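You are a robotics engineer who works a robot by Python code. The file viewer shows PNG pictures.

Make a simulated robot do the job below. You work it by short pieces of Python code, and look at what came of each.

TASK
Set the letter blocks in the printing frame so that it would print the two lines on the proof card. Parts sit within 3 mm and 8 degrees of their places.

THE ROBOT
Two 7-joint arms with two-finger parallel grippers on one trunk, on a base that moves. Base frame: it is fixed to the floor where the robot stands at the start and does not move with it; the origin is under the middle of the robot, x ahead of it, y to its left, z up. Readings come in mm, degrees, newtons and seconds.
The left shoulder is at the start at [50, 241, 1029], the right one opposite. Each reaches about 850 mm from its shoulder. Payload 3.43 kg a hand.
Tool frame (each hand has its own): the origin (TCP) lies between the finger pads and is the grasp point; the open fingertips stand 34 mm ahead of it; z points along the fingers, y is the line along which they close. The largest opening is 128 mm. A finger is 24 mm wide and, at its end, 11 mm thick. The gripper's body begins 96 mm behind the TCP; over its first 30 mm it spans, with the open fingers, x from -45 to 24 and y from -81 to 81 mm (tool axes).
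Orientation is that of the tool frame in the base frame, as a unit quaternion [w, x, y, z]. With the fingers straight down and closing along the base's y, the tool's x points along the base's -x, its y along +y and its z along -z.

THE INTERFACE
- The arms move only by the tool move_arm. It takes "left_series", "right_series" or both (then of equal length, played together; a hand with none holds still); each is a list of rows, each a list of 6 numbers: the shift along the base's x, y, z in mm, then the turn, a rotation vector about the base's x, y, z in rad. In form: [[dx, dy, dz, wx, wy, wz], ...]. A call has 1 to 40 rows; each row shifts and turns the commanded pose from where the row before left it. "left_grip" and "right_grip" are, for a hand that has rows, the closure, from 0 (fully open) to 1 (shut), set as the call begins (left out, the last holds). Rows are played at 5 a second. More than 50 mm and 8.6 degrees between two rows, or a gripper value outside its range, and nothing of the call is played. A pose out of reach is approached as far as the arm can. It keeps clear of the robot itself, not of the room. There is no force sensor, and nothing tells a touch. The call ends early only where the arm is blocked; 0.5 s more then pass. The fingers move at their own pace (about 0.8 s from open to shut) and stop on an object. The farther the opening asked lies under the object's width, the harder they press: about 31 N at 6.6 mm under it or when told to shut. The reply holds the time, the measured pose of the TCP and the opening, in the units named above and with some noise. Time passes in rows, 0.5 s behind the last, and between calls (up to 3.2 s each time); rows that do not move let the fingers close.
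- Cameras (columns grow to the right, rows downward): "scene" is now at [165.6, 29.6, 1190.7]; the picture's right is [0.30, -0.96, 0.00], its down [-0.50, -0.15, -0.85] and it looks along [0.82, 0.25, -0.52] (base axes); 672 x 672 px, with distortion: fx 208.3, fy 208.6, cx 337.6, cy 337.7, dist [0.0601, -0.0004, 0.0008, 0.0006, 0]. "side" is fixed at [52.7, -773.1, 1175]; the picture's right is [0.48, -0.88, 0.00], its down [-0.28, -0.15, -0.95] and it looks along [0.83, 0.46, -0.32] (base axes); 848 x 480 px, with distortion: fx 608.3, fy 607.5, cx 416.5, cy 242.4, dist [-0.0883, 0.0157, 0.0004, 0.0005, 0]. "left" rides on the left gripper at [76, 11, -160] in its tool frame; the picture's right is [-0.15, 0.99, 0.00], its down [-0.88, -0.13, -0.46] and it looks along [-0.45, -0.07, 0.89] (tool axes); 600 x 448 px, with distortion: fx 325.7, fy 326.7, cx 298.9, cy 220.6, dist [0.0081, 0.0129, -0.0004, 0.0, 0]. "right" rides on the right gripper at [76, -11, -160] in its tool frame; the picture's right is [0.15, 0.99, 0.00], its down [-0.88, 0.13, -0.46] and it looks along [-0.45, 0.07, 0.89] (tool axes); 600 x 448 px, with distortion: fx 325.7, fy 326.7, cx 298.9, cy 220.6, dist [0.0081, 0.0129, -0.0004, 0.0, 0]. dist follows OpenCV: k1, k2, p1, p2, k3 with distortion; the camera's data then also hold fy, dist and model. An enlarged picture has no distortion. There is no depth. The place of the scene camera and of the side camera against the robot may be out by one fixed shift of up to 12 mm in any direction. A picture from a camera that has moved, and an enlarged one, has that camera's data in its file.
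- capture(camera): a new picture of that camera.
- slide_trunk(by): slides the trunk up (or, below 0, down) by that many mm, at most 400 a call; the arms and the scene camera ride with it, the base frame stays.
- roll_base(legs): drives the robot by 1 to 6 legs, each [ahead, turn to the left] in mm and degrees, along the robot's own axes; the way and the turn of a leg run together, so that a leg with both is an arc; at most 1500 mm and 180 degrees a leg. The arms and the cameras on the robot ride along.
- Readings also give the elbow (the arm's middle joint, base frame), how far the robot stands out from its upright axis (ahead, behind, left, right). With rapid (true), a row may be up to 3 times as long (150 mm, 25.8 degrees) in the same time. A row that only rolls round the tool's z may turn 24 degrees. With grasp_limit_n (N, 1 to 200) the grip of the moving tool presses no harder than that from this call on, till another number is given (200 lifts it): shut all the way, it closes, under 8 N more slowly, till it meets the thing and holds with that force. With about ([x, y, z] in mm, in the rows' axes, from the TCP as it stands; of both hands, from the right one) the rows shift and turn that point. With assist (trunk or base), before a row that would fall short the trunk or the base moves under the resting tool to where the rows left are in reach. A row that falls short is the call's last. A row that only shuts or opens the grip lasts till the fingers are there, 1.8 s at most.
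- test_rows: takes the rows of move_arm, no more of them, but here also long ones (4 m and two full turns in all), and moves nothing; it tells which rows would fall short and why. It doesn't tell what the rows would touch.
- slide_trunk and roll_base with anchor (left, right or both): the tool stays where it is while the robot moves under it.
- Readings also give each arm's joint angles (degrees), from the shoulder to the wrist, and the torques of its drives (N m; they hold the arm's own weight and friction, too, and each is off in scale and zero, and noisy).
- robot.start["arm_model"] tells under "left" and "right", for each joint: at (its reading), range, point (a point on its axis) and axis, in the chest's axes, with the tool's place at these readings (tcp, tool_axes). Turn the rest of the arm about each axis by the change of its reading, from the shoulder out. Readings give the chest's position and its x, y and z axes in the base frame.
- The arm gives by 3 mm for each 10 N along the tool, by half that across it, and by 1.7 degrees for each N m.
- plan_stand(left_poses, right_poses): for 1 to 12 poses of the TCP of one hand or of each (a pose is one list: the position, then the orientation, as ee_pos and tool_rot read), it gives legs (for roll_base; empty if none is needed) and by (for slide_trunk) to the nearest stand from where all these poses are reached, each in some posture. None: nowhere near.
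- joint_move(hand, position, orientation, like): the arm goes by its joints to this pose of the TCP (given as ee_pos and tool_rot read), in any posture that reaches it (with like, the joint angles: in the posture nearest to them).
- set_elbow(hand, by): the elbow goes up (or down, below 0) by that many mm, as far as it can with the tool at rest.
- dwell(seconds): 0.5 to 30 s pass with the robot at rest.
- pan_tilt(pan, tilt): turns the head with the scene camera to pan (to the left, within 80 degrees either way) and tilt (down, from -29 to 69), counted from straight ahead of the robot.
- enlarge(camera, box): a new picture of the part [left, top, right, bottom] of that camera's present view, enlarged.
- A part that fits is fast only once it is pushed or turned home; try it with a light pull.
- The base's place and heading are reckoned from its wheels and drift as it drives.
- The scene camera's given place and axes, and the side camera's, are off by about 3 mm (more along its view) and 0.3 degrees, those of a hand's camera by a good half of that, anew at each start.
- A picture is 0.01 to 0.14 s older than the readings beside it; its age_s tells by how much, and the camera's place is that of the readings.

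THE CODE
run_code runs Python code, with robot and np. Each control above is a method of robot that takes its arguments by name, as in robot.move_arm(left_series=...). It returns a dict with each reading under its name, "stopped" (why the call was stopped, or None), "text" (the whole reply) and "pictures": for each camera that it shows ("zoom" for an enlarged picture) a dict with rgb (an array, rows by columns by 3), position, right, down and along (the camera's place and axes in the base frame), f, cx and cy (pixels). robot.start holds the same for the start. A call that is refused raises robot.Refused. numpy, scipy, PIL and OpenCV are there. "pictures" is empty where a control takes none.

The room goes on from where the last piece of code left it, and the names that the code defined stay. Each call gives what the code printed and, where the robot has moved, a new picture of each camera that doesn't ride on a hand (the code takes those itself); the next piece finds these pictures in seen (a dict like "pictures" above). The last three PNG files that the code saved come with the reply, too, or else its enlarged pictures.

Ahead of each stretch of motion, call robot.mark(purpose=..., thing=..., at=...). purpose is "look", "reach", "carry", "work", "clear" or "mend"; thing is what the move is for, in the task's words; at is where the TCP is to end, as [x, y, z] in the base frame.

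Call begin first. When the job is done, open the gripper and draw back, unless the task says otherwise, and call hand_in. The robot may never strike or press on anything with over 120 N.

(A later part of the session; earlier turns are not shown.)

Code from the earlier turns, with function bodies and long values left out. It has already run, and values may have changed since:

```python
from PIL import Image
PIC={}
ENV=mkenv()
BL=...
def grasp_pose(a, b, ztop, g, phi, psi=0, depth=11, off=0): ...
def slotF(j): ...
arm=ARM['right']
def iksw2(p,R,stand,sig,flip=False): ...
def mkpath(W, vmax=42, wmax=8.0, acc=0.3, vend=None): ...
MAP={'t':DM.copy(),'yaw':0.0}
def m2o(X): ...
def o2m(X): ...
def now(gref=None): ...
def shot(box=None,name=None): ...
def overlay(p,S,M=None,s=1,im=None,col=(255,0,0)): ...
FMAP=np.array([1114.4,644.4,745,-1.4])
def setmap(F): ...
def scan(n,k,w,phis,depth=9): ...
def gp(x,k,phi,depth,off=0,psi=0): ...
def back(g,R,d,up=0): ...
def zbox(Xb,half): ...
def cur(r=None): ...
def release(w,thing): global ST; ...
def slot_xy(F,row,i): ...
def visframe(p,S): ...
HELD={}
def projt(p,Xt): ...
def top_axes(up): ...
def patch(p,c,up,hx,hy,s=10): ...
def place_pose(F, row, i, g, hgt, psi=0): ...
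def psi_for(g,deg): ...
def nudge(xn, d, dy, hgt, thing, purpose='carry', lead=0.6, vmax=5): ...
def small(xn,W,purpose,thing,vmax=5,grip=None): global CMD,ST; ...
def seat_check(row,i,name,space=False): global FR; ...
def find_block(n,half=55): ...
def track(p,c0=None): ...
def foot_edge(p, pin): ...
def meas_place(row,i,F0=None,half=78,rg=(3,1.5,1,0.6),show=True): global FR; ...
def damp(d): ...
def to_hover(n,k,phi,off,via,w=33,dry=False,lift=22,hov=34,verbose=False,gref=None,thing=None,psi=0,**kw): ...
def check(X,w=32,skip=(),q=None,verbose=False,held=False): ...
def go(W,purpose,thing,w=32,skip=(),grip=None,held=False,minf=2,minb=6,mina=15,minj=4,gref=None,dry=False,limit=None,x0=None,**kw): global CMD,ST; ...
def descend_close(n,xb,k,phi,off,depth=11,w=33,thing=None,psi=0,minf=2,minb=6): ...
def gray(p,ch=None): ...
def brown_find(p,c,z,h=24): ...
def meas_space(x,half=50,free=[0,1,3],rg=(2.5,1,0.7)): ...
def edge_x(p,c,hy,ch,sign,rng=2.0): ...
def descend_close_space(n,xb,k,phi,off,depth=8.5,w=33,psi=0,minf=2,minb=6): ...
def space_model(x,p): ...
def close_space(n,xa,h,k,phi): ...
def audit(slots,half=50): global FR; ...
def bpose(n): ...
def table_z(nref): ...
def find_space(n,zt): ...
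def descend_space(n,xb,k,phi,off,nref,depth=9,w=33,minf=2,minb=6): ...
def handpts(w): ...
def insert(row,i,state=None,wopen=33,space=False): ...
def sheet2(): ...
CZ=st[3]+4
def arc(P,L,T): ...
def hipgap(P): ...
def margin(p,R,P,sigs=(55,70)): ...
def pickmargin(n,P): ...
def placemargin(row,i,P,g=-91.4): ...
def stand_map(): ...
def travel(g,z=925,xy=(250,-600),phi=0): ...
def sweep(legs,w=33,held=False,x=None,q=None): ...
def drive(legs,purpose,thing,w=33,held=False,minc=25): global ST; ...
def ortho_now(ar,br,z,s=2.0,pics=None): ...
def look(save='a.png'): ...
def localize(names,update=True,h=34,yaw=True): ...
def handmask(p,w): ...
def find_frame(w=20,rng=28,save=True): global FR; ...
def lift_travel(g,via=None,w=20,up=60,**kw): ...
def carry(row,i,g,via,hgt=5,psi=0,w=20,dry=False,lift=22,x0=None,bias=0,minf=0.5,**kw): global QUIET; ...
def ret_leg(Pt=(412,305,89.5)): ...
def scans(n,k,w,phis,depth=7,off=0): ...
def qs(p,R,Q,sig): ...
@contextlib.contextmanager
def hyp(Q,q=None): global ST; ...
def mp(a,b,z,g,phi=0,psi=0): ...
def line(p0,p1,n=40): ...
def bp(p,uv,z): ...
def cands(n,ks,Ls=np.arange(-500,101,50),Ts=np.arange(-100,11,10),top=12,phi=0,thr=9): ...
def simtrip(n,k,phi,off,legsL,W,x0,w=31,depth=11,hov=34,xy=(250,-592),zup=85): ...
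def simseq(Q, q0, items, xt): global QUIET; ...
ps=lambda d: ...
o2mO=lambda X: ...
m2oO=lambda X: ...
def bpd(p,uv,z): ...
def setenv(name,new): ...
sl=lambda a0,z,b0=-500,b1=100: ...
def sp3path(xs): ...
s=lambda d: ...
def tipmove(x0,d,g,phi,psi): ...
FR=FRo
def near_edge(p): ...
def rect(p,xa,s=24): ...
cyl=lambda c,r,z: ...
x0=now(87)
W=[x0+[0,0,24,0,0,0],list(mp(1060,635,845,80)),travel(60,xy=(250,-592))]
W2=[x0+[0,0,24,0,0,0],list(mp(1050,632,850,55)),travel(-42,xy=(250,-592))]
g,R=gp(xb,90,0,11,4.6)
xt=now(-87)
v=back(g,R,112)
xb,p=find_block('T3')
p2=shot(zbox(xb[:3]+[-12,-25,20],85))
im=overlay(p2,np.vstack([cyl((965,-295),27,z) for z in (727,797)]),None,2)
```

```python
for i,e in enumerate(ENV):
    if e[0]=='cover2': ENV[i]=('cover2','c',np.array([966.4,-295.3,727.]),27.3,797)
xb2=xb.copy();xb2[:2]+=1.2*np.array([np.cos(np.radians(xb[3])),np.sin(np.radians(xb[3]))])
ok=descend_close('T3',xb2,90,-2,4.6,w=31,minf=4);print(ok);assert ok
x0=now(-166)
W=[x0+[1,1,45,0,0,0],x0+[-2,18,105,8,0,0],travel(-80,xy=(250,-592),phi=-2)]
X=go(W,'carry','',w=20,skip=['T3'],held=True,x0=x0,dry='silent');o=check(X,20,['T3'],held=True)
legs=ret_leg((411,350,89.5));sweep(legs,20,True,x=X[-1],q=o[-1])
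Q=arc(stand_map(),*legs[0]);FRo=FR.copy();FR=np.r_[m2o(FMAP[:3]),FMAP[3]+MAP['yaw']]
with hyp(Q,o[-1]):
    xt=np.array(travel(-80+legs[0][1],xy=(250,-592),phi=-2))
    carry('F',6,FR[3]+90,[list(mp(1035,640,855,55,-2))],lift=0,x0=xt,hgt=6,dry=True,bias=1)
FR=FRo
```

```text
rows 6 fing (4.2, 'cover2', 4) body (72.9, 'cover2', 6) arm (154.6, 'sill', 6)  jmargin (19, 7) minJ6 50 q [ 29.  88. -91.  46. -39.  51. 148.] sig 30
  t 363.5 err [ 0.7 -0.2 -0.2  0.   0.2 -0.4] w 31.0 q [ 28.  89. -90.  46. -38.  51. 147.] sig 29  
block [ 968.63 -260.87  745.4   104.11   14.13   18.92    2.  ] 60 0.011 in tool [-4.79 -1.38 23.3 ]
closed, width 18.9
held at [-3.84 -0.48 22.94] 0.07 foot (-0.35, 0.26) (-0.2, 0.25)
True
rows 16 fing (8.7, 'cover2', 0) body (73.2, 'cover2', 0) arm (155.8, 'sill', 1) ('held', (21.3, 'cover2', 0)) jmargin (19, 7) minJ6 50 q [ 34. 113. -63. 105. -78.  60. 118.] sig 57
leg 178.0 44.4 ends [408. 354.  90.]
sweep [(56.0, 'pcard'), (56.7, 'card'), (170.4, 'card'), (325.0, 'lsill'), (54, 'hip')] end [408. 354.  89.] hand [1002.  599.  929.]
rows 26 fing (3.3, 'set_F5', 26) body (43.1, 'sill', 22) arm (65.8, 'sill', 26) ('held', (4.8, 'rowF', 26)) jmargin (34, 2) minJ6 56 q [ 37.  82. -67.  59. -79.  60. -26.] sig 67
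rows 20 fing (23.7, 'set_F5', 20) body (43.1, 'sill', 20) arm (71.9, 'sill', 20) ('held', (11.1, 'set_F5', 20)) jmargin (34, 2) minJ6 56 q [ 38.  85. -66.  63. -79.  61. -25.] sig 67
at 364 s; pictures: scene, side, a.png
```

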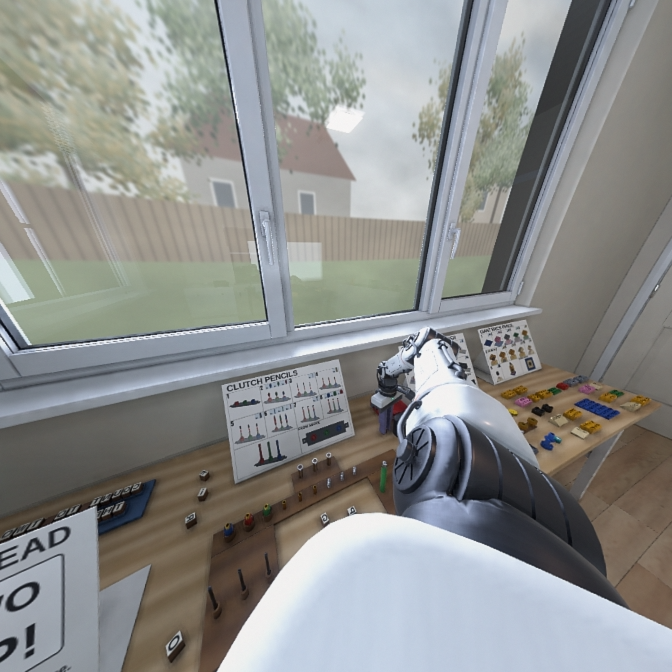

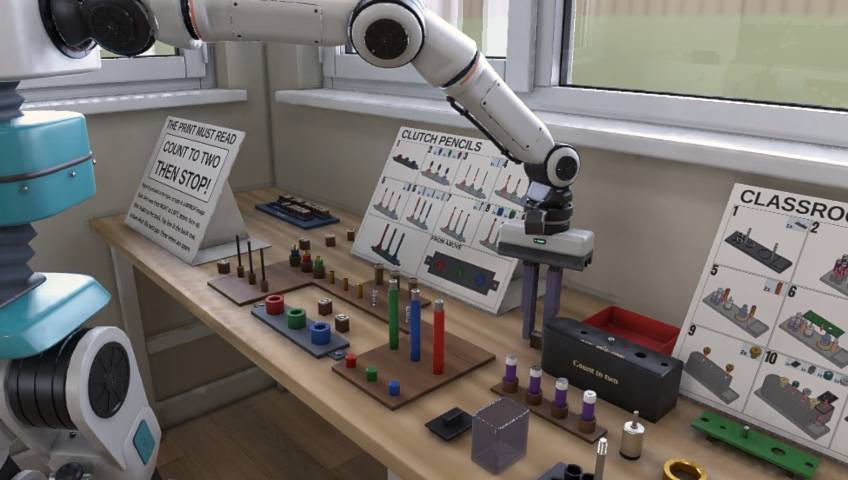

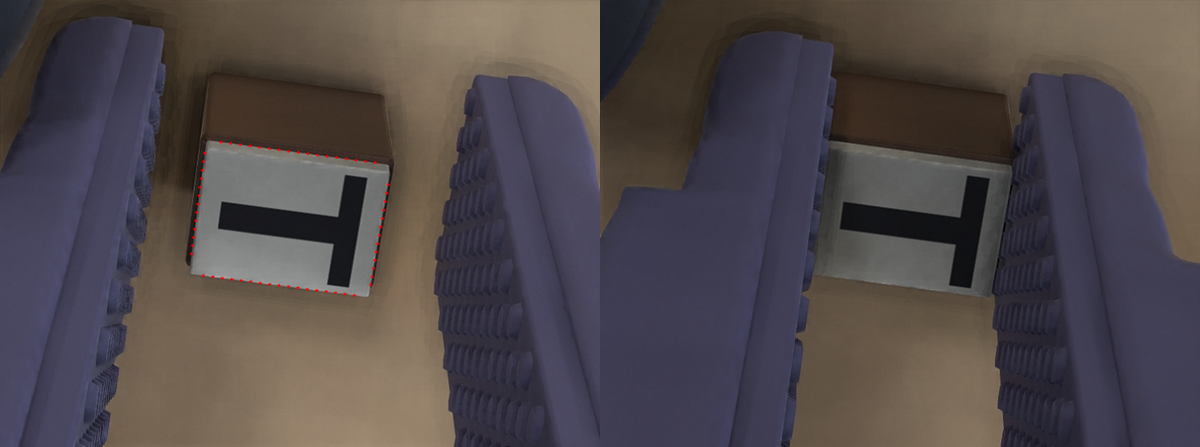

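```python
print(BL['O3']);scan('O3',-90,31,[0,-4,-8,-12]);scan('O3',90,31,[0,4,8])
a3,b3,al3=BL['O3'];res=[]
def qm(p,R,Q,sigs):
    best=-99
    for s in sigs:
        q,E=iksw2(p,R,(Q[0],Q[1],Q[2],CZ),s)
        if q is None: continue
        m=np.minimum(q-arm.rng[:,0],arm.rng[:,1]-q);m[3]=min(q[3]-22,144-q[3]);m[5]=min(m[5],abs(q[5])-10);m[0]=m[2]=99 if abs(q[1]-90)<12 else min(m[0],m[2]);best=max(best,m.min())
    return best
for a0 in range(300,431,20):
    for b0 in range(200,661,30):
        for h in range(30,111,10):
            Q=(a0,b0,h)
            if hipgap(Q)<35: continue
            mF=min(qm(*grasp_pose(*slotF(j),761,88.6,0),Q,(60,)) for j in (6,7))
            if mF<5: continue
            mO=[min(qm(*grasp_pose(a3,b3,751+dz,al3+k,phi),Q,(50,70)) for dz in (0,35)) for k,phi in ((-90,-8),(90,0))]
            if max(mO)>5: res.append((round(min(mF,max(mO))),Q,round(mF),np.round(mO).tolist()))
for r in sorted(res,reverse=True)[:25]: print(r)
```

```text
(np.float64(780.1), np.float64(381.1), np.float64(113.8))
O3 24 0 [((10.0, 'leadplate'), (6.6, 'card')), ((21.4, 'lead0'), (9.0, 'card')), ((26.9, 'lead0'), (21.9, 'card'))]
O3 24 -4 [((9.2, 'leadplate'), (12.9, 'card')), ((21.0, 'lead0'), (25.0, 'card')), ((26.3, 'lead0'), (40.3, 'card'))]
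O3 24 -8 [((8.4, 'leadplate'), (25.6, 'card')), ((21.0, 'lead0'), (41.4, 'card')), ((25.9, 'lead0'), (58.5, 'card'))]
O3 24 -12 [((7.7, 'leadplate'), (39.6, 'card')), ((21.0, 'lead0'), (57.7, 'card')), ((25.7, 'lead0'), (76.4, 'card'))]
O3 204 0 [((10.2, 'leadplate'), (40.6, 'card')), ((21.2, 'lead0'), (50.5, 'card')), ((26.6, 'lead0'), (58.7, 'card'))]
O3 204 4 [((9.5, 'leadplate'), (49.4, 'card')), ((20.2, 'lead0'), (59.9, 'card')), ((25.6, 'lead0'), (71.0, 'card'))]
O3 204 8 [((8.9, 'leadplate'), (50.9, 'lead0')), ((20.0, 'lead0'), (69.8, 'card')), ((25.3, 'lead0'), (83.4, 'card'))]
(14, (340, 650, 50), 14, [10.0, 15.0])
(13, (380, 650, 40), 17, [10.0, 13.0])
(13, (360, 650, 50), 25, [7.0, 13.0])
(13, (360, 620, 50), 20, [7.0, 13.0])
(11, (360, 590, 50), 13, [6.0, 11.0])
(10, (400, 650, 40), 27, [7.0, 10.0])
(10, (380, 650, 50), 29, [3.0, 10.0])
(10, (380, 620, 50), 29, [4.0, 10.0])
(10, (340, 560, 60), 13, [5.0, 10.0])
(9, (420, 650, 30), 15, [6.0, 9.0])
(9, (340, 590, 60), 20, [1.0, 9.0])
(8, (420, 650, 40), 26, [3.0, 8.0])
(8, (400, 650, 50), 27, [-1.0, 8.0])
(8, (400, 620, 40), 21, [5.0, 8.0])
(8, (380, 620, 40), 8, [7.0, 11.0])
(8, (380, 590, 50), 24, [3.0, 8.0])
(7, (400, 620, 50), 27, [2.0, 7.0])
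(7, (360, 560, 60), 25, [2.0, 7.0])
(7, (360, 530, 60), 17, [1.0, 7.0])
(7, (340, 500, 70), 15, [-1.0, 7.0])
(7, (320, 620, 60), 13, [0.0, 7.0])
(6, (400, 590, 40), 12, [3.0, 6.0])
(6, (380, 560, 50), 16, [1.0, 6.0])
(6, (360, 590, 60), 30, [-3.0, 6.0])
(6, (360, 500, 60), 7, [-1.0, 6.0])
at 364 s; pictures: none, as the robot has not moved
```

```python
go(W,'carry','letter block T',w=20,skip=['T3'],held=True,x0=x0)
drive([[178,44.3]],'carry','letter block T',w=20,held=True)
FV=(-85,-10,60)
find_frame();FR[2]=740.5;setmap(FR);Image.open('a.png').save('b.png')
carry('F',6,FR[3]+90,[list(mp(1035,640,855,55,-2))],lift=0,x0=now(-35),hgt=6,bias=1,minb=20)
st=meas_place('F',6)
```

```text
rows 16 fing (8.7, 'cover2', 0) body (73.2, 'cover2', 0) arm (155.8, 'sill', 1) ('held', (21.3, 'cover2', 0)) jmargin (19, 7) minJ6 50 q [ 34. 113. -63. 105. -78.  60. 118.] sig 57
  t 367.8 err [-1.2  1.5 -0.4 -0.3 -0.5  0. ] w 18.9 q [ 32. 114. -62. 106. -78.  60. 118.] sig 56  
sweep [(56.6, 'pcard'), (55.0, 'card'), (169.5, 'card'), (321.6, 'lsill'), (55, 'hip')] end [407. 356.  89.] hand [1002.  599.  929.]
drove t 370.4 None [] stand [408.8 356.1  88.1]
coarse -8.0 -4.0 blue px 16495 frame [1099.09  612.95  741.92   -2.73] vs odometry [-8.1 -4.2  1.4 -0.2] 313 0.045
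stand [417.6 358.5  88.3]
rows 26 fing (3.3, 'set_F5', 26) body (43.1, 'sill', 22) arm (64.6, 'sill', 26) ('held', (4.8, 'rowF', 26)) jmargin (33, 2) minJ6 57 q [ 37.  82. -65.  63. -82.  60. -23.] sig 69
  t 376.3 err [-0.4 -1.2 -0.8  0.1  0.1  0. ] w 18.9 q [ 33.  82. -62.  63. -82.  60. -23.] sig 69  
frame [1098.48  612.23  739.43   -2.69] 123 0.03 | hand [-3.81 -0.49 22.91] slip [ 0.02 -0.   -0.04] 0.08 foot (-0.15, 0.71) | OFF [0.2  0.55 6.3 ] yaw 0.07 tilt [-1.91  0.02]
at 376 s; pictures: scene, side, b.png, a.png
```

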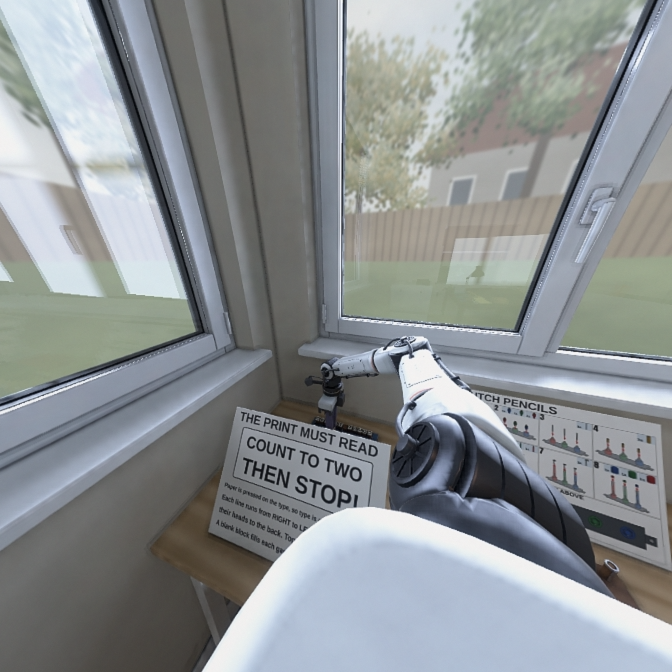

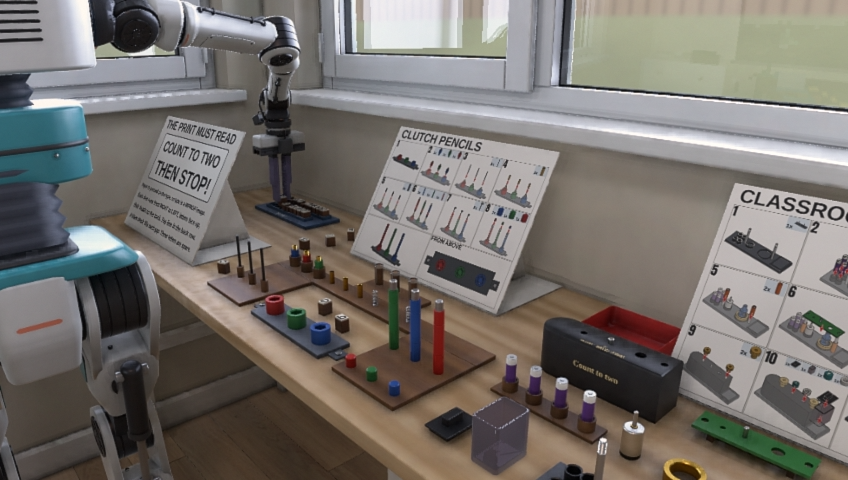

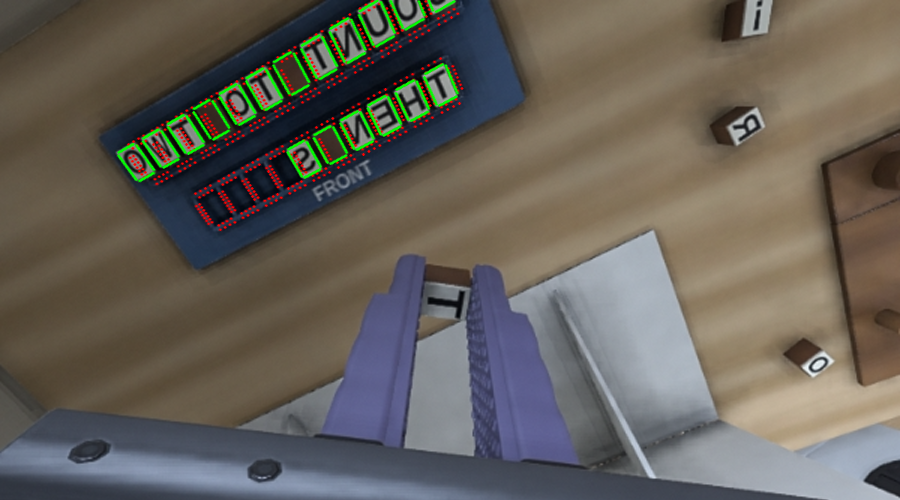

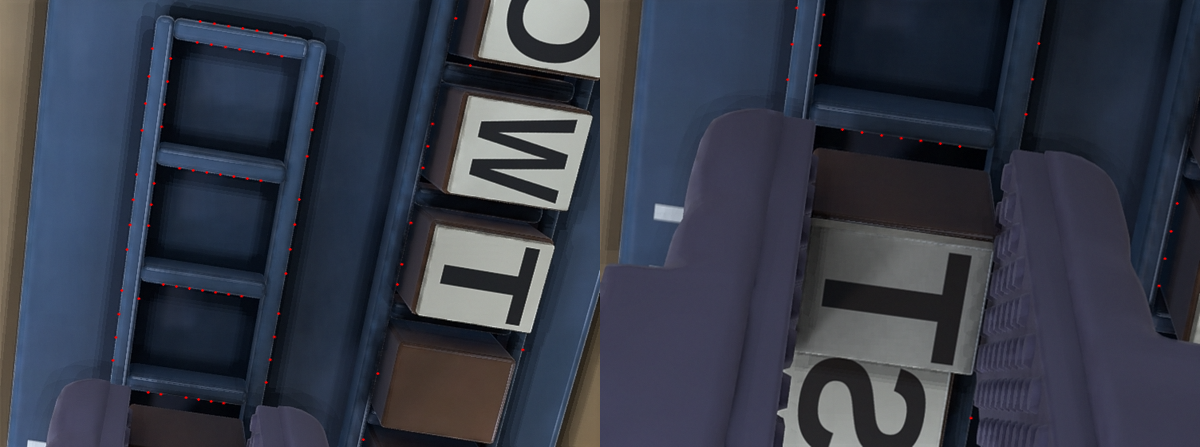

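```python
r=insert('F',6,st,wopen=31);print(r);assert r
HELD.clear();x0=now(87)
W=[x0+[0,0,24,0,0,0],list(mp(1060,650,845,98)),travel(135,xy=(250,-592))]
simtrip('O3',90,0,4.6,[[[-220,0]],[[-280,0]],[[-340,0]],[[-200,-15]]],W,x0,w=31,zup=105)
```

```text
frame [1098.51  611.42  739.87   -2.65] 110 0.031 | hand [-3.82 -0.49 22.9 ] slip [-0. -0. -0.] 0.08 foot (-0.15, 0.98) | OFF [-0.13  0.63  1.41] yaw 0.13 tilt [-1.89 -0.04]
frame [1099.41  609.95  739.72   -2.67] 116 0.027 | hand [-3.82 -0.48 22.93] slip [-0.01  0.01  0.02] 0.08 foot (-0.15, 1.03) | OFF [ 0.21 -0.32  1.42] yaw 0.1 tilt [-1.83 -0.1 ]
frame [1099.62  610.13  738.69   -2.42] 119 0.115 | hand [-3.78 -0.48 22.74] slip [ 0.05  0.   -0.19] 0.09 foot (1.9, 0.44) | OFF [ 0.15  0.01 -1.51] yaw -0.04 tilt [-1.71 -0.03]
frame [1100.18  611.87  738.53   -2.55] 114 0.096 | hand [-3.73 -0.49 22.64] slip [ 0.04 -0.01 -0.1 ] 0.09 foot (0.3, 0.48) | OFF [-0.38  0.06 -6.38] yaw -0.05 tilt [-1.75 -0.18]
NOT SEATED
False
Traceback (most recent call last):
  File "code191", line 1, in <module>
    r=insert('F',6,st,wopen=31);print(r);assert r
                                                ^
AssertionError
at 379 s; pictures: scene, side, a.png
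```

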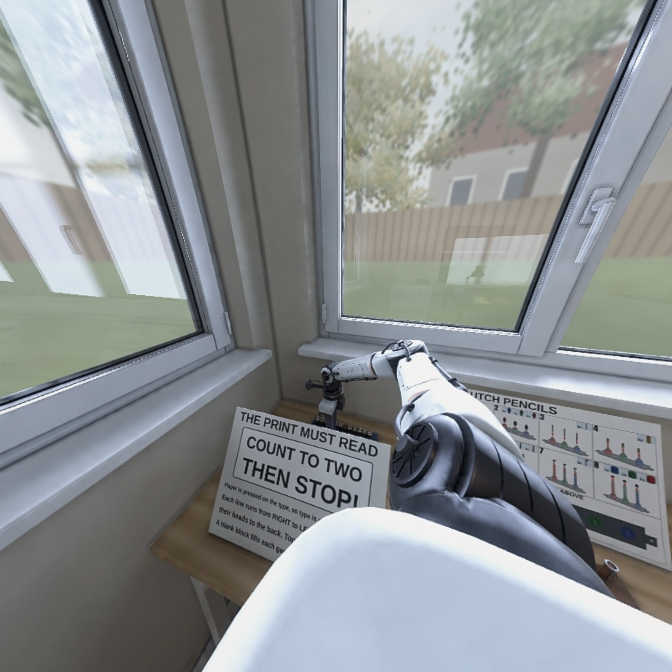

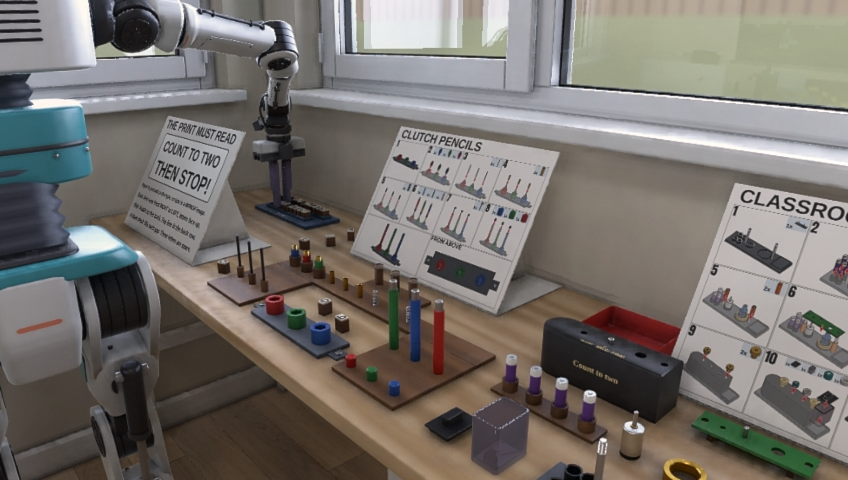

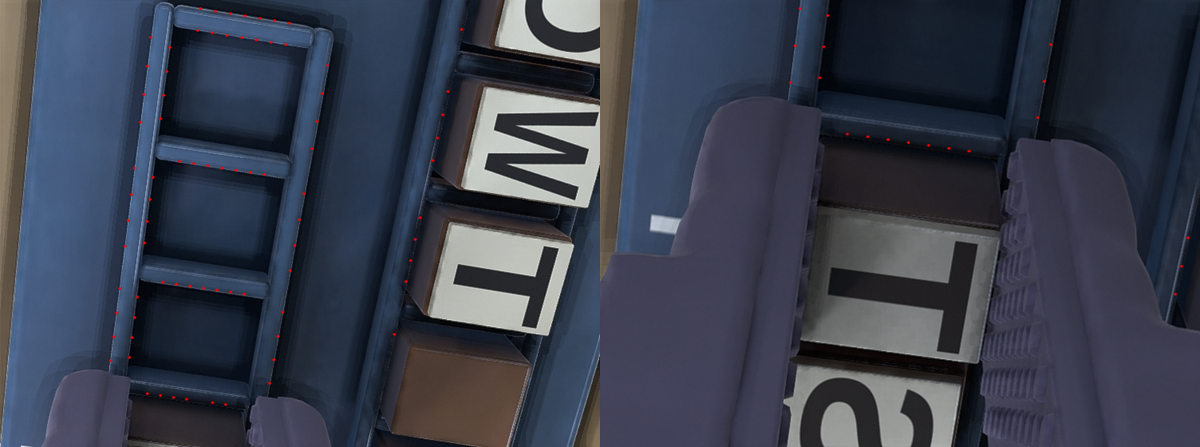

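```python
for z_ in (739.5,740.5):
    d,dy,xn,inf=meas_place('F',6,F0=np.r_[1099.6,611,z_,-2.67],rg=(1.5,1,0.7,0.5))
t,R=cur();print('held top',(t+R@HELD['p']).round(2))
audit([('F',5),('B',9),('B',10)])
```

```text
frame [1100.04  611.92  740.35   -2.68] 108 0.027 | hand [-3.84 -0.48 22.91] slip [-0.11  0.01  0.27] 0.09 foot (0.35, 0.46) | OFF [-0.29 -0.13 -8.48] yaw 0.08 tilt [-1.75 -0.18]
frame [1100.03  611.92  740.36   -2.68] 107 0.025 | hand [-3.79 -0.48 22.81] slip [ 0.05  0.   -0.1 ] 0.09 foot (0.3, 0.52) | OFF [-0.28 -0.08 -8.38] yaw 0.08 tilt [-1.75 -0.18]
held top [1079.18  641.76  755.97]
S F 5 offset [-0.02 -2.82 10.15] yaw 0.37 60 0.034 view tan [-0.04  0.51]
T2 B 9 offset [-0.24  0.36 15.95] yaw -0.63 60 0.009 view tan [-0.29  0.2 ]
W B 10 offset [ 0.11  0.37 16.59] yaw 0.11 60 0.03 view tan [-0.3  0.1]
at 379 s; pictures: a.png
```

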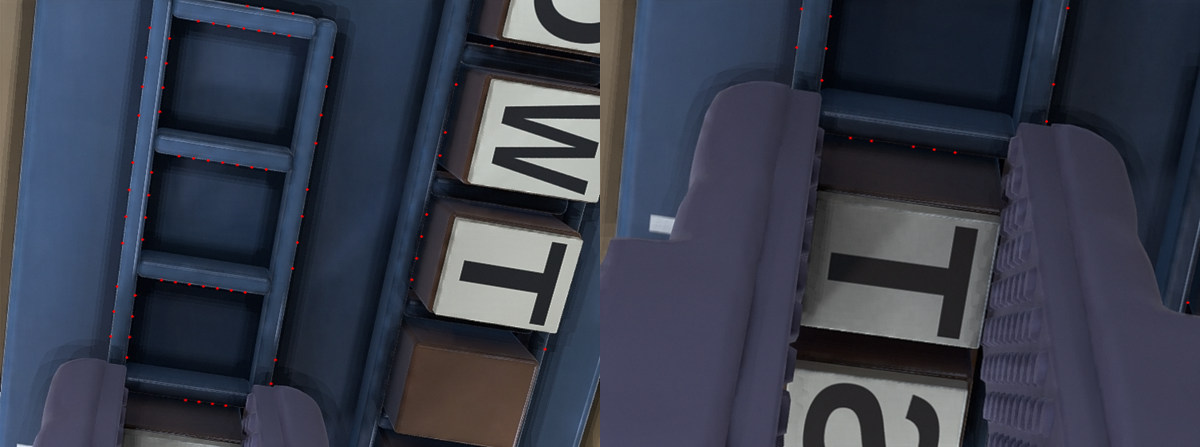

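```python
release(31,'letter block T');pb=seat_check('F',6,'T3');setmap(FR);Image.fromarray(pb['rgb']).save('a.png');audit([('F',5)])
HELD.clear();x0=now(87)
W=[x0+[0,0,24,0,0,0],list(mp(1060,650,845,98)),travel(135,xy=(250,-592))]
simtrip('O3',90,0,4.6,[[[-220,0]],[[-280,0]],[[-340,0]],[[-200,-15]]],W,x0,w=31,zup=105)
```

```text
opened 31.0
seated T3 offset [-0.4   0.19 15.79] yaw 0.02 59 0.029
S F 5 offset [-0.59  0.26 15.79] yaw 0.46 51 0.027 view tan [-0.04  0.51]
rows 11 fing (2.8, 'rowF', 0) body (45.2, 'sill', 3) arm (64.9, 'sill', 1)  jmargin (33, 2) minJ6 59 q [ 36. 114. -65. 104. -76.  60. -57.] sig 58
--- [[-220, 0]]
sweep [(88.0, 'card'), (64.5, 'card'), (178.8, 'card'), (478.6, 'lsill'), (50, 'hip')] end [411. 141.  88.] hand [1011.  373.  930.]
rows 14 fing (7.1, 'leadplate', 14) body (17.2, 'card', 7) arm (96.8, 'card', 14)  jmargin (9, 4) minJ6 59 q [  22.   83.  -67.  127. -126.   60.  -64.] sig 72
--- [[-280, 0]]
sweep [(81.4, 'pcard'), (64.5, 'card'), (178.8, 'card'), (478.6, 'lsill'), (50, 'hip')] end [409.  81.  88.] hand [1009.  313.  930.]
rows 14 fing (7.1, 'leadplate', 14) body (35.5, 'card', 8) arm (98.9, 'card', 14)  jmargin (17, 4) minJ6 60 q [  25.   75.  -60.  117. -120.   68.  -71.] sig 83
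--- [[-340, 0]]
sweep [(76.5, 'pcard'), (64.5, 'card'), (178.8, 'card'), (478.6, 'lsill'), (50, 'hip')] end [408.  21.  88.] hand [1007.  253.  930.]
rows 14 fing (7.1, 'leadplate', 14) body (43.6, 'card', 14) arm (101.0, 'card', 14)  jmargin (26, 4) minJ6 60 q [  30.   66.  -56.  106. -118.   75.  -78.] sig 93
--- [[-200, -15]]
sweep [(56.0, 'pcard'), (66.7, 'card'), (172.0, 'sill'), (478.6, 'lsill'), (48, 'hip')] end [386. 164.  73.] hand [1025.  233.  930.]
rows 15 fing (7.1, 'leadplate', 15) body (43.6, 'card', 15) arm (102.0, 'card', 15)  jmargin (15, 4) minJ6 60 q [  27.   67.  -60.  119. -124.   75.  -81.] sig 93
at 380 s; pictures: scene, side, a.png
```

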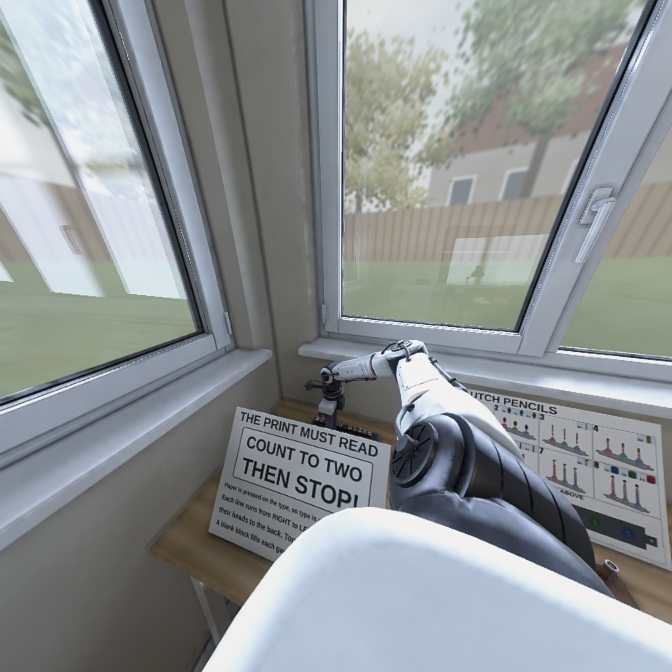

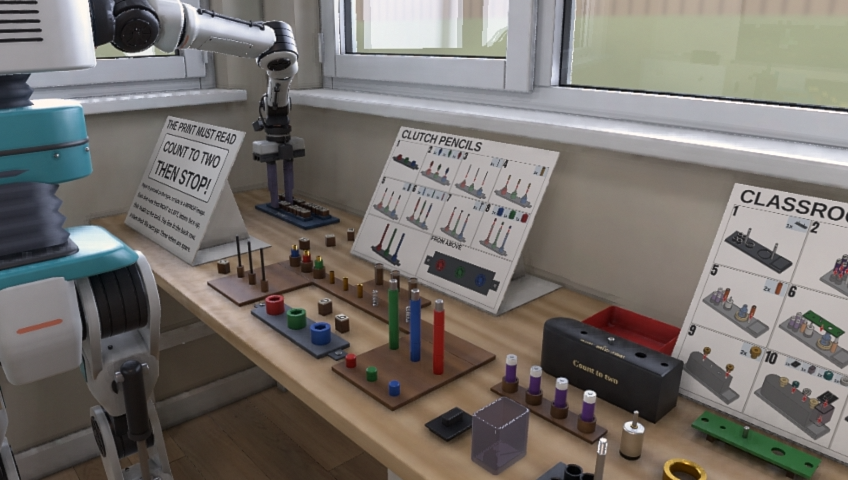

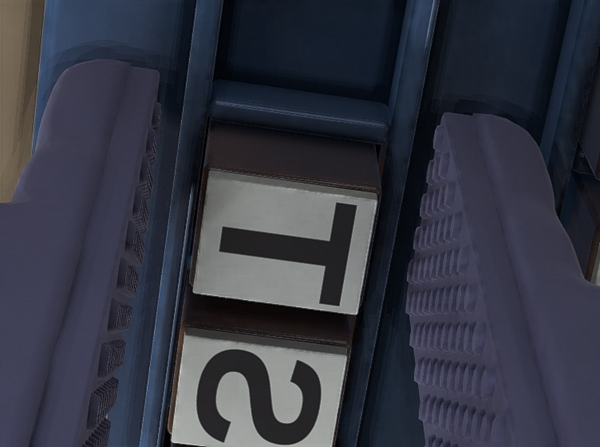

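```python
go(W,'reach','letter block O',x0=x0,minf=0.5,w=31)
drive([[-280,0]],'reach','letter block O')
p=look();F=localize(['R','!','F'],update=False)
xb=bpose('O3');g,R=gp(xb,90,0,11,4.6);xt=now(135)
v=back(g,R,108);v[:2]+=0.15*(xt[:2]-g[:2]);v[3]+=0.15*(xt[3]-g[3])
X=go([v,back(g,R,40),g],'reach','',w=31,x0=xt,skip=['O3'],dry=True)
```

```text
rows 11 fing (2.8, 'rowF', 0) body (45.2, 'sill', 3) arm (64.9, 'sill', 1)  jmargin (33, 2) minJ6 59 q [ 36. 114. -65. 104. -76.  60. -57.] sig 58
  t 382.7 err [ 1.5 -1.   0.1 -0.1 -0.   0. ] w 31.0 q [ 39. 113. -67. 104. -77.  62. -57.] sig 60  
sweep [(79.5, 'pcard'), (65.9, 'card'), (179.4, 'card'), (478.3, 'lsill'), (48, 'hip')] end [410.  82.  88.] hand [1010.  312.  930.]
drove t 384.9 None [] stand [411.4  81.   88.3]
[989. 283. 926.] [134.8  -0.4  -0.1]
map [-28.    5.1  -4.7] -1.75 stand [408.9  71.2  88.7] resid {'R': [-0.2, 0.2], '!': [-0.1, -0.4], 'F': [0.3, 0.2]}
rows 14 fing (7.1, 'leadplate', 14) body (37.7, 'card', 8) arm (99.1, 'card', 14)  jmargin (19, 4) minJ6 61 q [  29.   75.  -63.  116. -119.   67.  -72.] sig 83
at 385 s; pictures: scene, side, a.png
```

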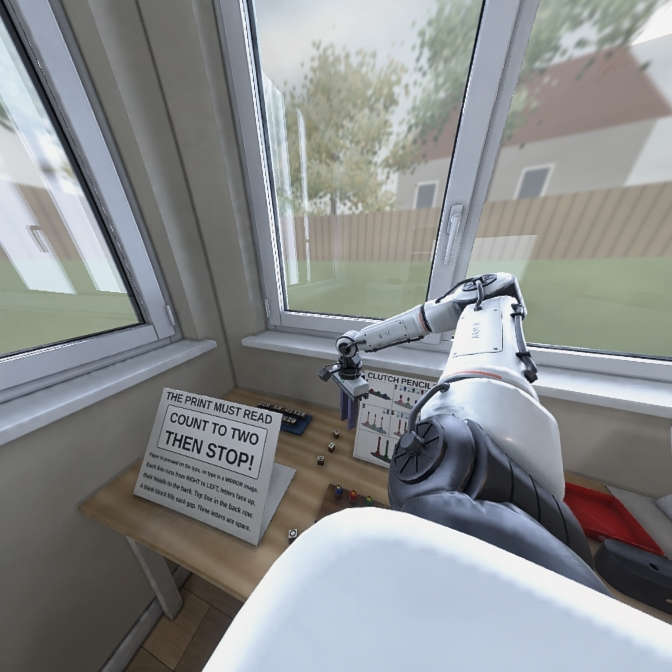

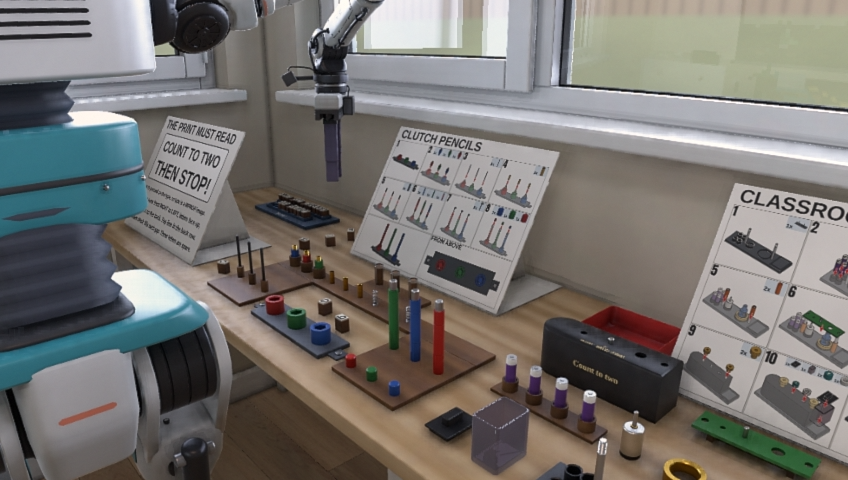

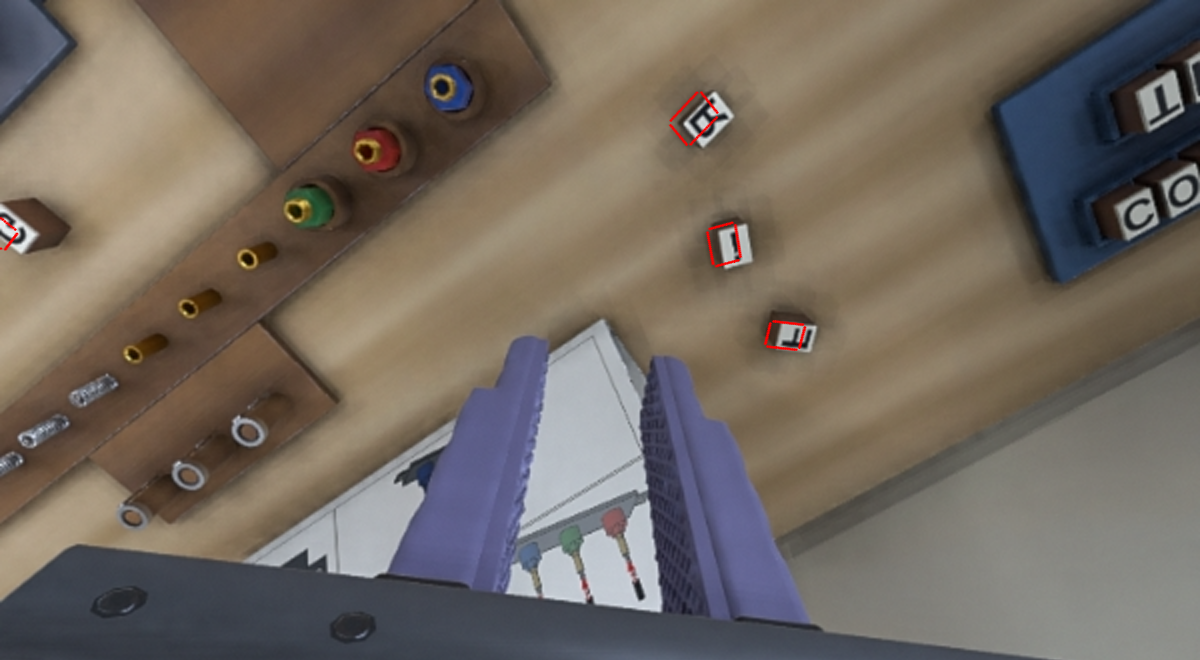

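```python
xe,pe=find_block('!');re_=rect(pe,xe)
go([v,back(g,R,40)],'reach','letter block O',w=31,x0=xt,minf=10,minb=25)
xb,p=find_block('O3');Image.fromarray(np.hstack([re_[:447],p['rgb'][:447],shot()['rgb'][:447]])).save('a.png')
```

```text
found ! [1019.27  348.7   747.78  158.08] vs map [-0.6 -0.5  2.   0.5] 60 0.008
rows 13 fing (19.1, 'lead0', 12) body (37.4, 'card', 8) arm (113.2, 'card', 13)  jmargin (19, 4) minJ6 61 q [  31.   78.  -61.  121. -115.   71.  -71.] sig 83
  t 388.4 err [-0.4 -1.   0.  -0.3  0.1  0. ] w 31.0 q [  30.   78.  -59.  121. -115.   72.  -71.] sig 84  
found O3 [762.05 361.78 746.   112.41] vs map [-1.3 -0.4  0.2  0.4] 60 0.012
at 388 s; pictures: scene, side, a.png
```

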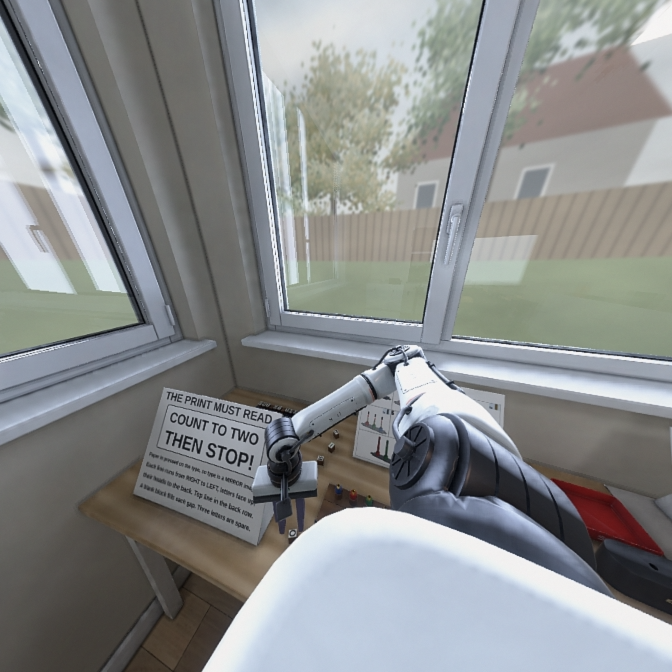

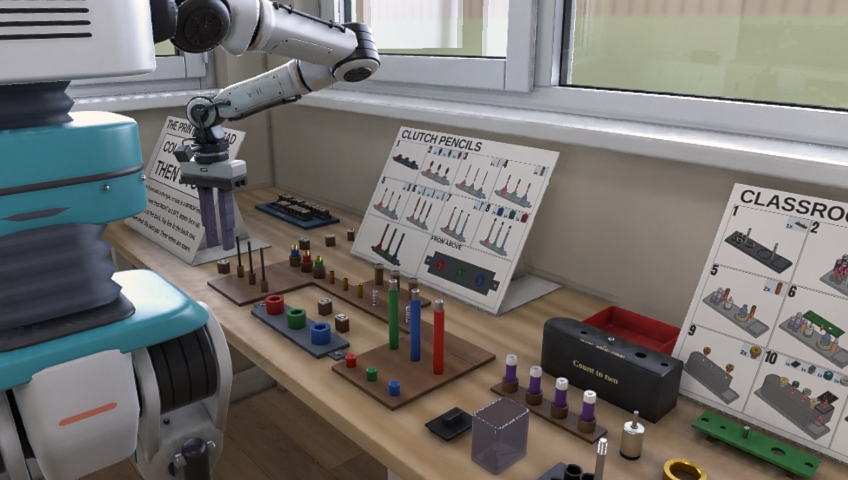

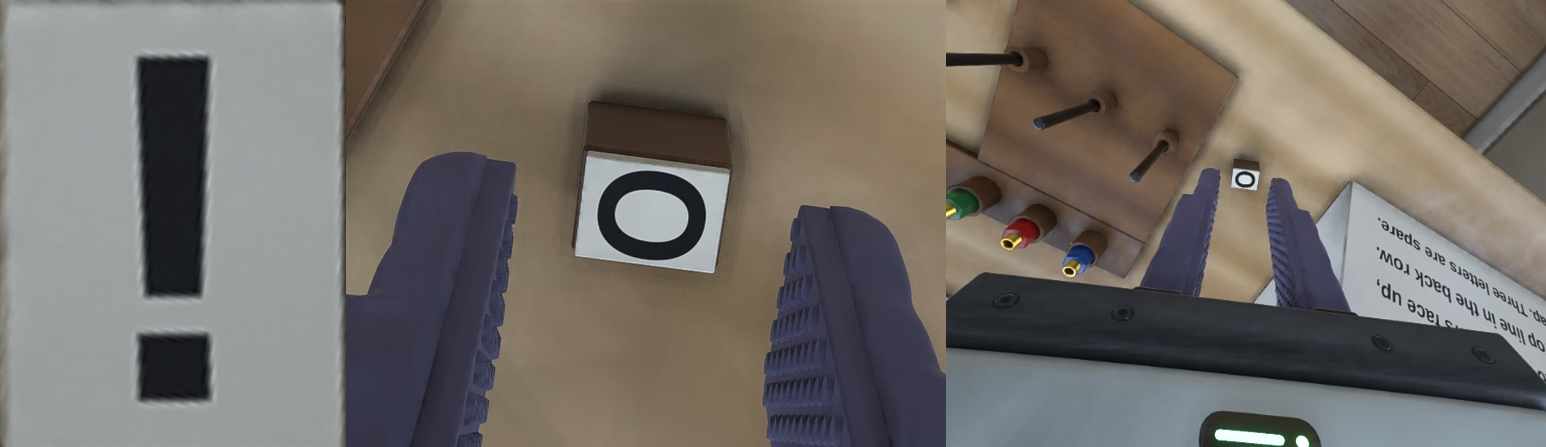

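```python
ok=descend_close('O3',xb,90,0,4.6,w=31);print(ok);assert ok
x0=now(202)
W=[x0+[0,0,45,0,0,0],x0+[22,-10,118,-8,0,0],travel(125,xy=(250,-592))]
X=go(W,'carry','',w=20,skip=['O3'],held=True,x0=x0,dry='silent');o=check(X,20,['O3'],held=True)
legs=ret_leg((411,385,89.5));sweep(legs,20,True,x=X[-1],q=o[-1])
Q=arc(stand_map(),*legs[0]);FRo=FR.copy();FR=np.r_[m2o(FMAP[:3]),FMAP[3]+MAP['yaw']]
with hyp(Q,o[-1]):
    xt=np.array(travel(125+legs[0][1],xy=(250,-592)))
    carry('F',7,FR[3]+90,[list(mp(1052,670,850,100))],lift=0,x0=xt,hgt=6,dry=True,bias=1)
FR=FRo
```

```text
rows 5 fing (7.1, 'leadplate', 5) body (45.2, 'card', 5) arm (100.2, 'card', 5)  jmargin (23, 4) minJ6 68 q [  27.   74.  -62.  116. -119.   68.  -72.] sig 83
  t 389.7 err [ 0.   0.6 -1.3  0.3  0.   0.1] w 31.0 q [  27.   74.  -62.  116. -120.   68.  -72.] sig 83  
block [762.2  362.01 745.59 112.46  14.13  18.92   2.  ] 60 0.023 in tool [-4.57 -0.39 22.14]
closed, width 19.2
held at [-4.53 -0.48 22.01] 0.05 foot (0.15, 0.13) (1.1, 0.15)
True
rows 15 fing (9.5, 'leadplate', 0) body (43.4, 'card', 7) arm (99.5, 'card', 0) ('held', (18.4, 'leadplate', 0)) jmargin (17, 4) minJ6 60 q [ 36. 114. -65. 104. -76.  60. -47.] sig 58
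leg 314.0 0.8 ends [414. 385.  90.]
sweep [(81.8, 'pcard'), (55.2, 'card'), (176.0, 'card'), (465.8, 'lsill'), (56, 'hip')] end [414. 385.  90.] hand [1008.  630.  930.]
rows 15 fing (6.2, 'set_F6', 15) body (44.5, 'sill', 11) arm (65.0, 'sill', 15) ('held', (4.0, 'rowF', 15)) jmargin (33, 2) minJ6 58 q [ 33.  83. -63.  61. -81.  61. -25.] sig 67
rows 9 fing (23.1, 'set_F6', 9) body (44.5, 'sill', 9) arm (70.5, 'sill', 9) ('held', (12.3, 'set_F6', 9)) jmargin (36, 2) minJ6 58 q [ 34.  86. -62.  65. -81.  63. -23.] sig 67
at 391 s; pictures: scene, side, a.png
```

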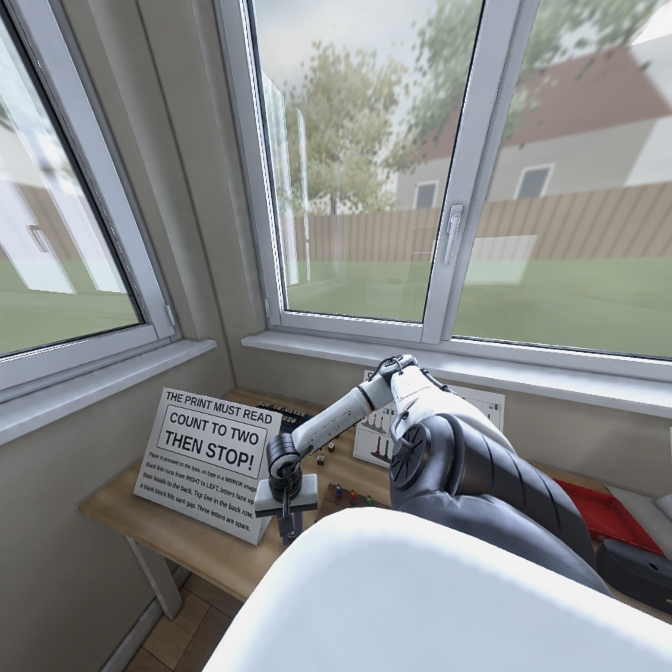

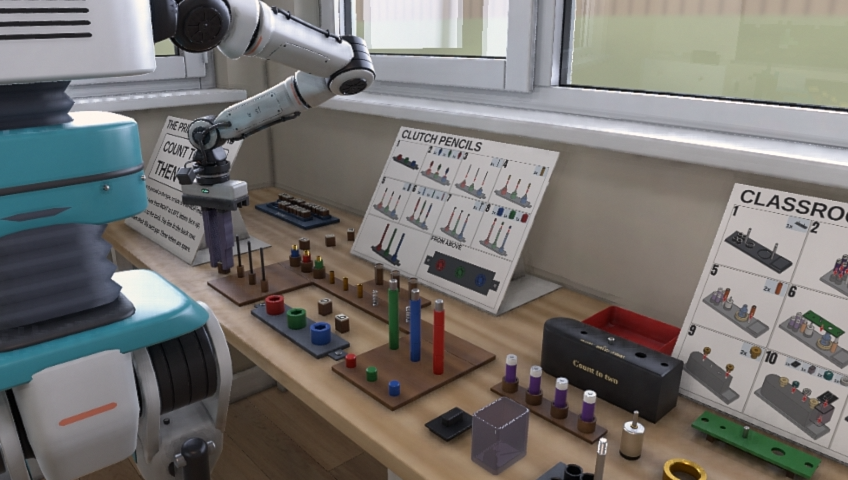

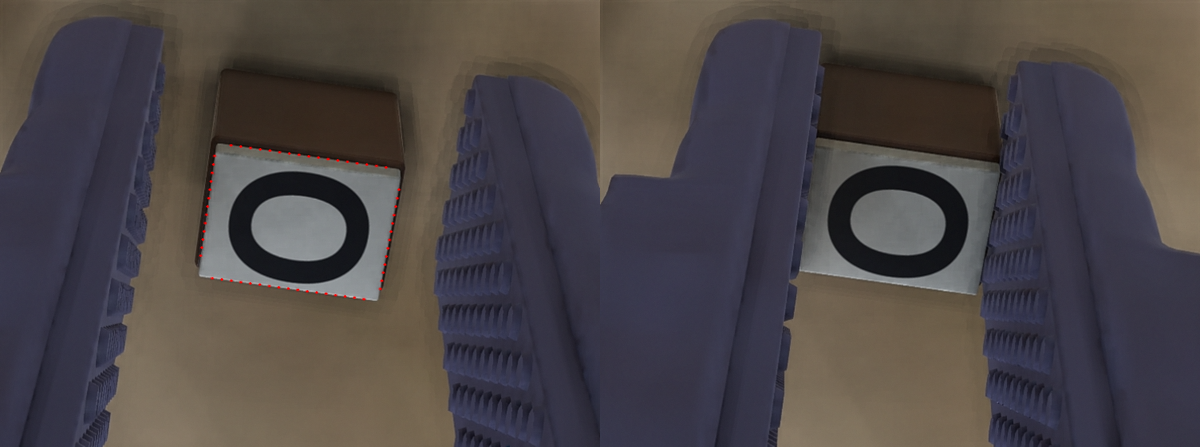

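```python
HELD['fc']=0
go(W,'carry','letter block O',w=20,skip=['O3'],held=True,x0=x0)
drive([[314,1.0]],'carry','letter block O',w=20,held=True)
FV=(-60,10,70)
find_frame();FR[2]=740.5;setmap(FR);Image.open('a.png').save('b.png')
carry('F',7,FR[3]+90,[list(mp(1052,670,850,100))],lift=0,x0=now(125),hgt=6,bias=1,minb=20)
st=meas_place('F',7)
```

```text
rows 15 fing (9.5, 'leadplate', 0) body (43.4, 'card', 7) arm (99.5, 'card', 0) ('held', (18.4, 'leadplate', 0)) jmargin (17, 4) minJ6 60 q [ 36. 114. -65. 104. -76.  60. -47.] sig 58
  t 394.0 err [-1.6 -0.   0.7 -0.1  0.1 -0.1] w 19.2 q [ 37. 114. -66. 105. -76.  61. -46.] sig 59  
sweep [(80.7, 'card'), (53.3, 'card'), (174.9, 'card'), (466.5, 'lsill'), (57, 'hip')] end [413. 386.  90.] hand [1005.  632.  930.]
drove t 396.1 None [] stand [414.2 376.9  89.4]
coarse -4.0 -2.0 blue px 10956 frame [1103.1   611.89  741.27   -2.89] vs odometry [-2.4 -3.3  1.   0.3] 108 0.04
stand [415.3 383.4  89.2]
rows 15 fing (6.2, 'set_F6', 15) body (44.5, 'sill', 11) arm (64.8, 'sill', 15) ('held', (4.0, 'rowF', 15)) jmargin (33, 2) minJ6 59 q [ 34.  82. -63.  61. -82.  62. -24.] sig 68
  t 400.2 err [-0.3 -1.   1.   0.2 -0.1  0.1] w 19.2 q [ 33.  83. -62.  62. -81.  62. -24.] sig 68  
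frame [1101.92  611.65  741.31   -2.9 ] 98 0.024 | hand [-4.54 -0.49 22.02] slip [-0.   -0.    0.01] 0.08 foot (-0.15, 0.68) | OFF [0.82 0.34 6.15] yaw 0.2 tilt [-0.07  0.09]
at 400 s; pictures: scene, side, b.png, a.png
```

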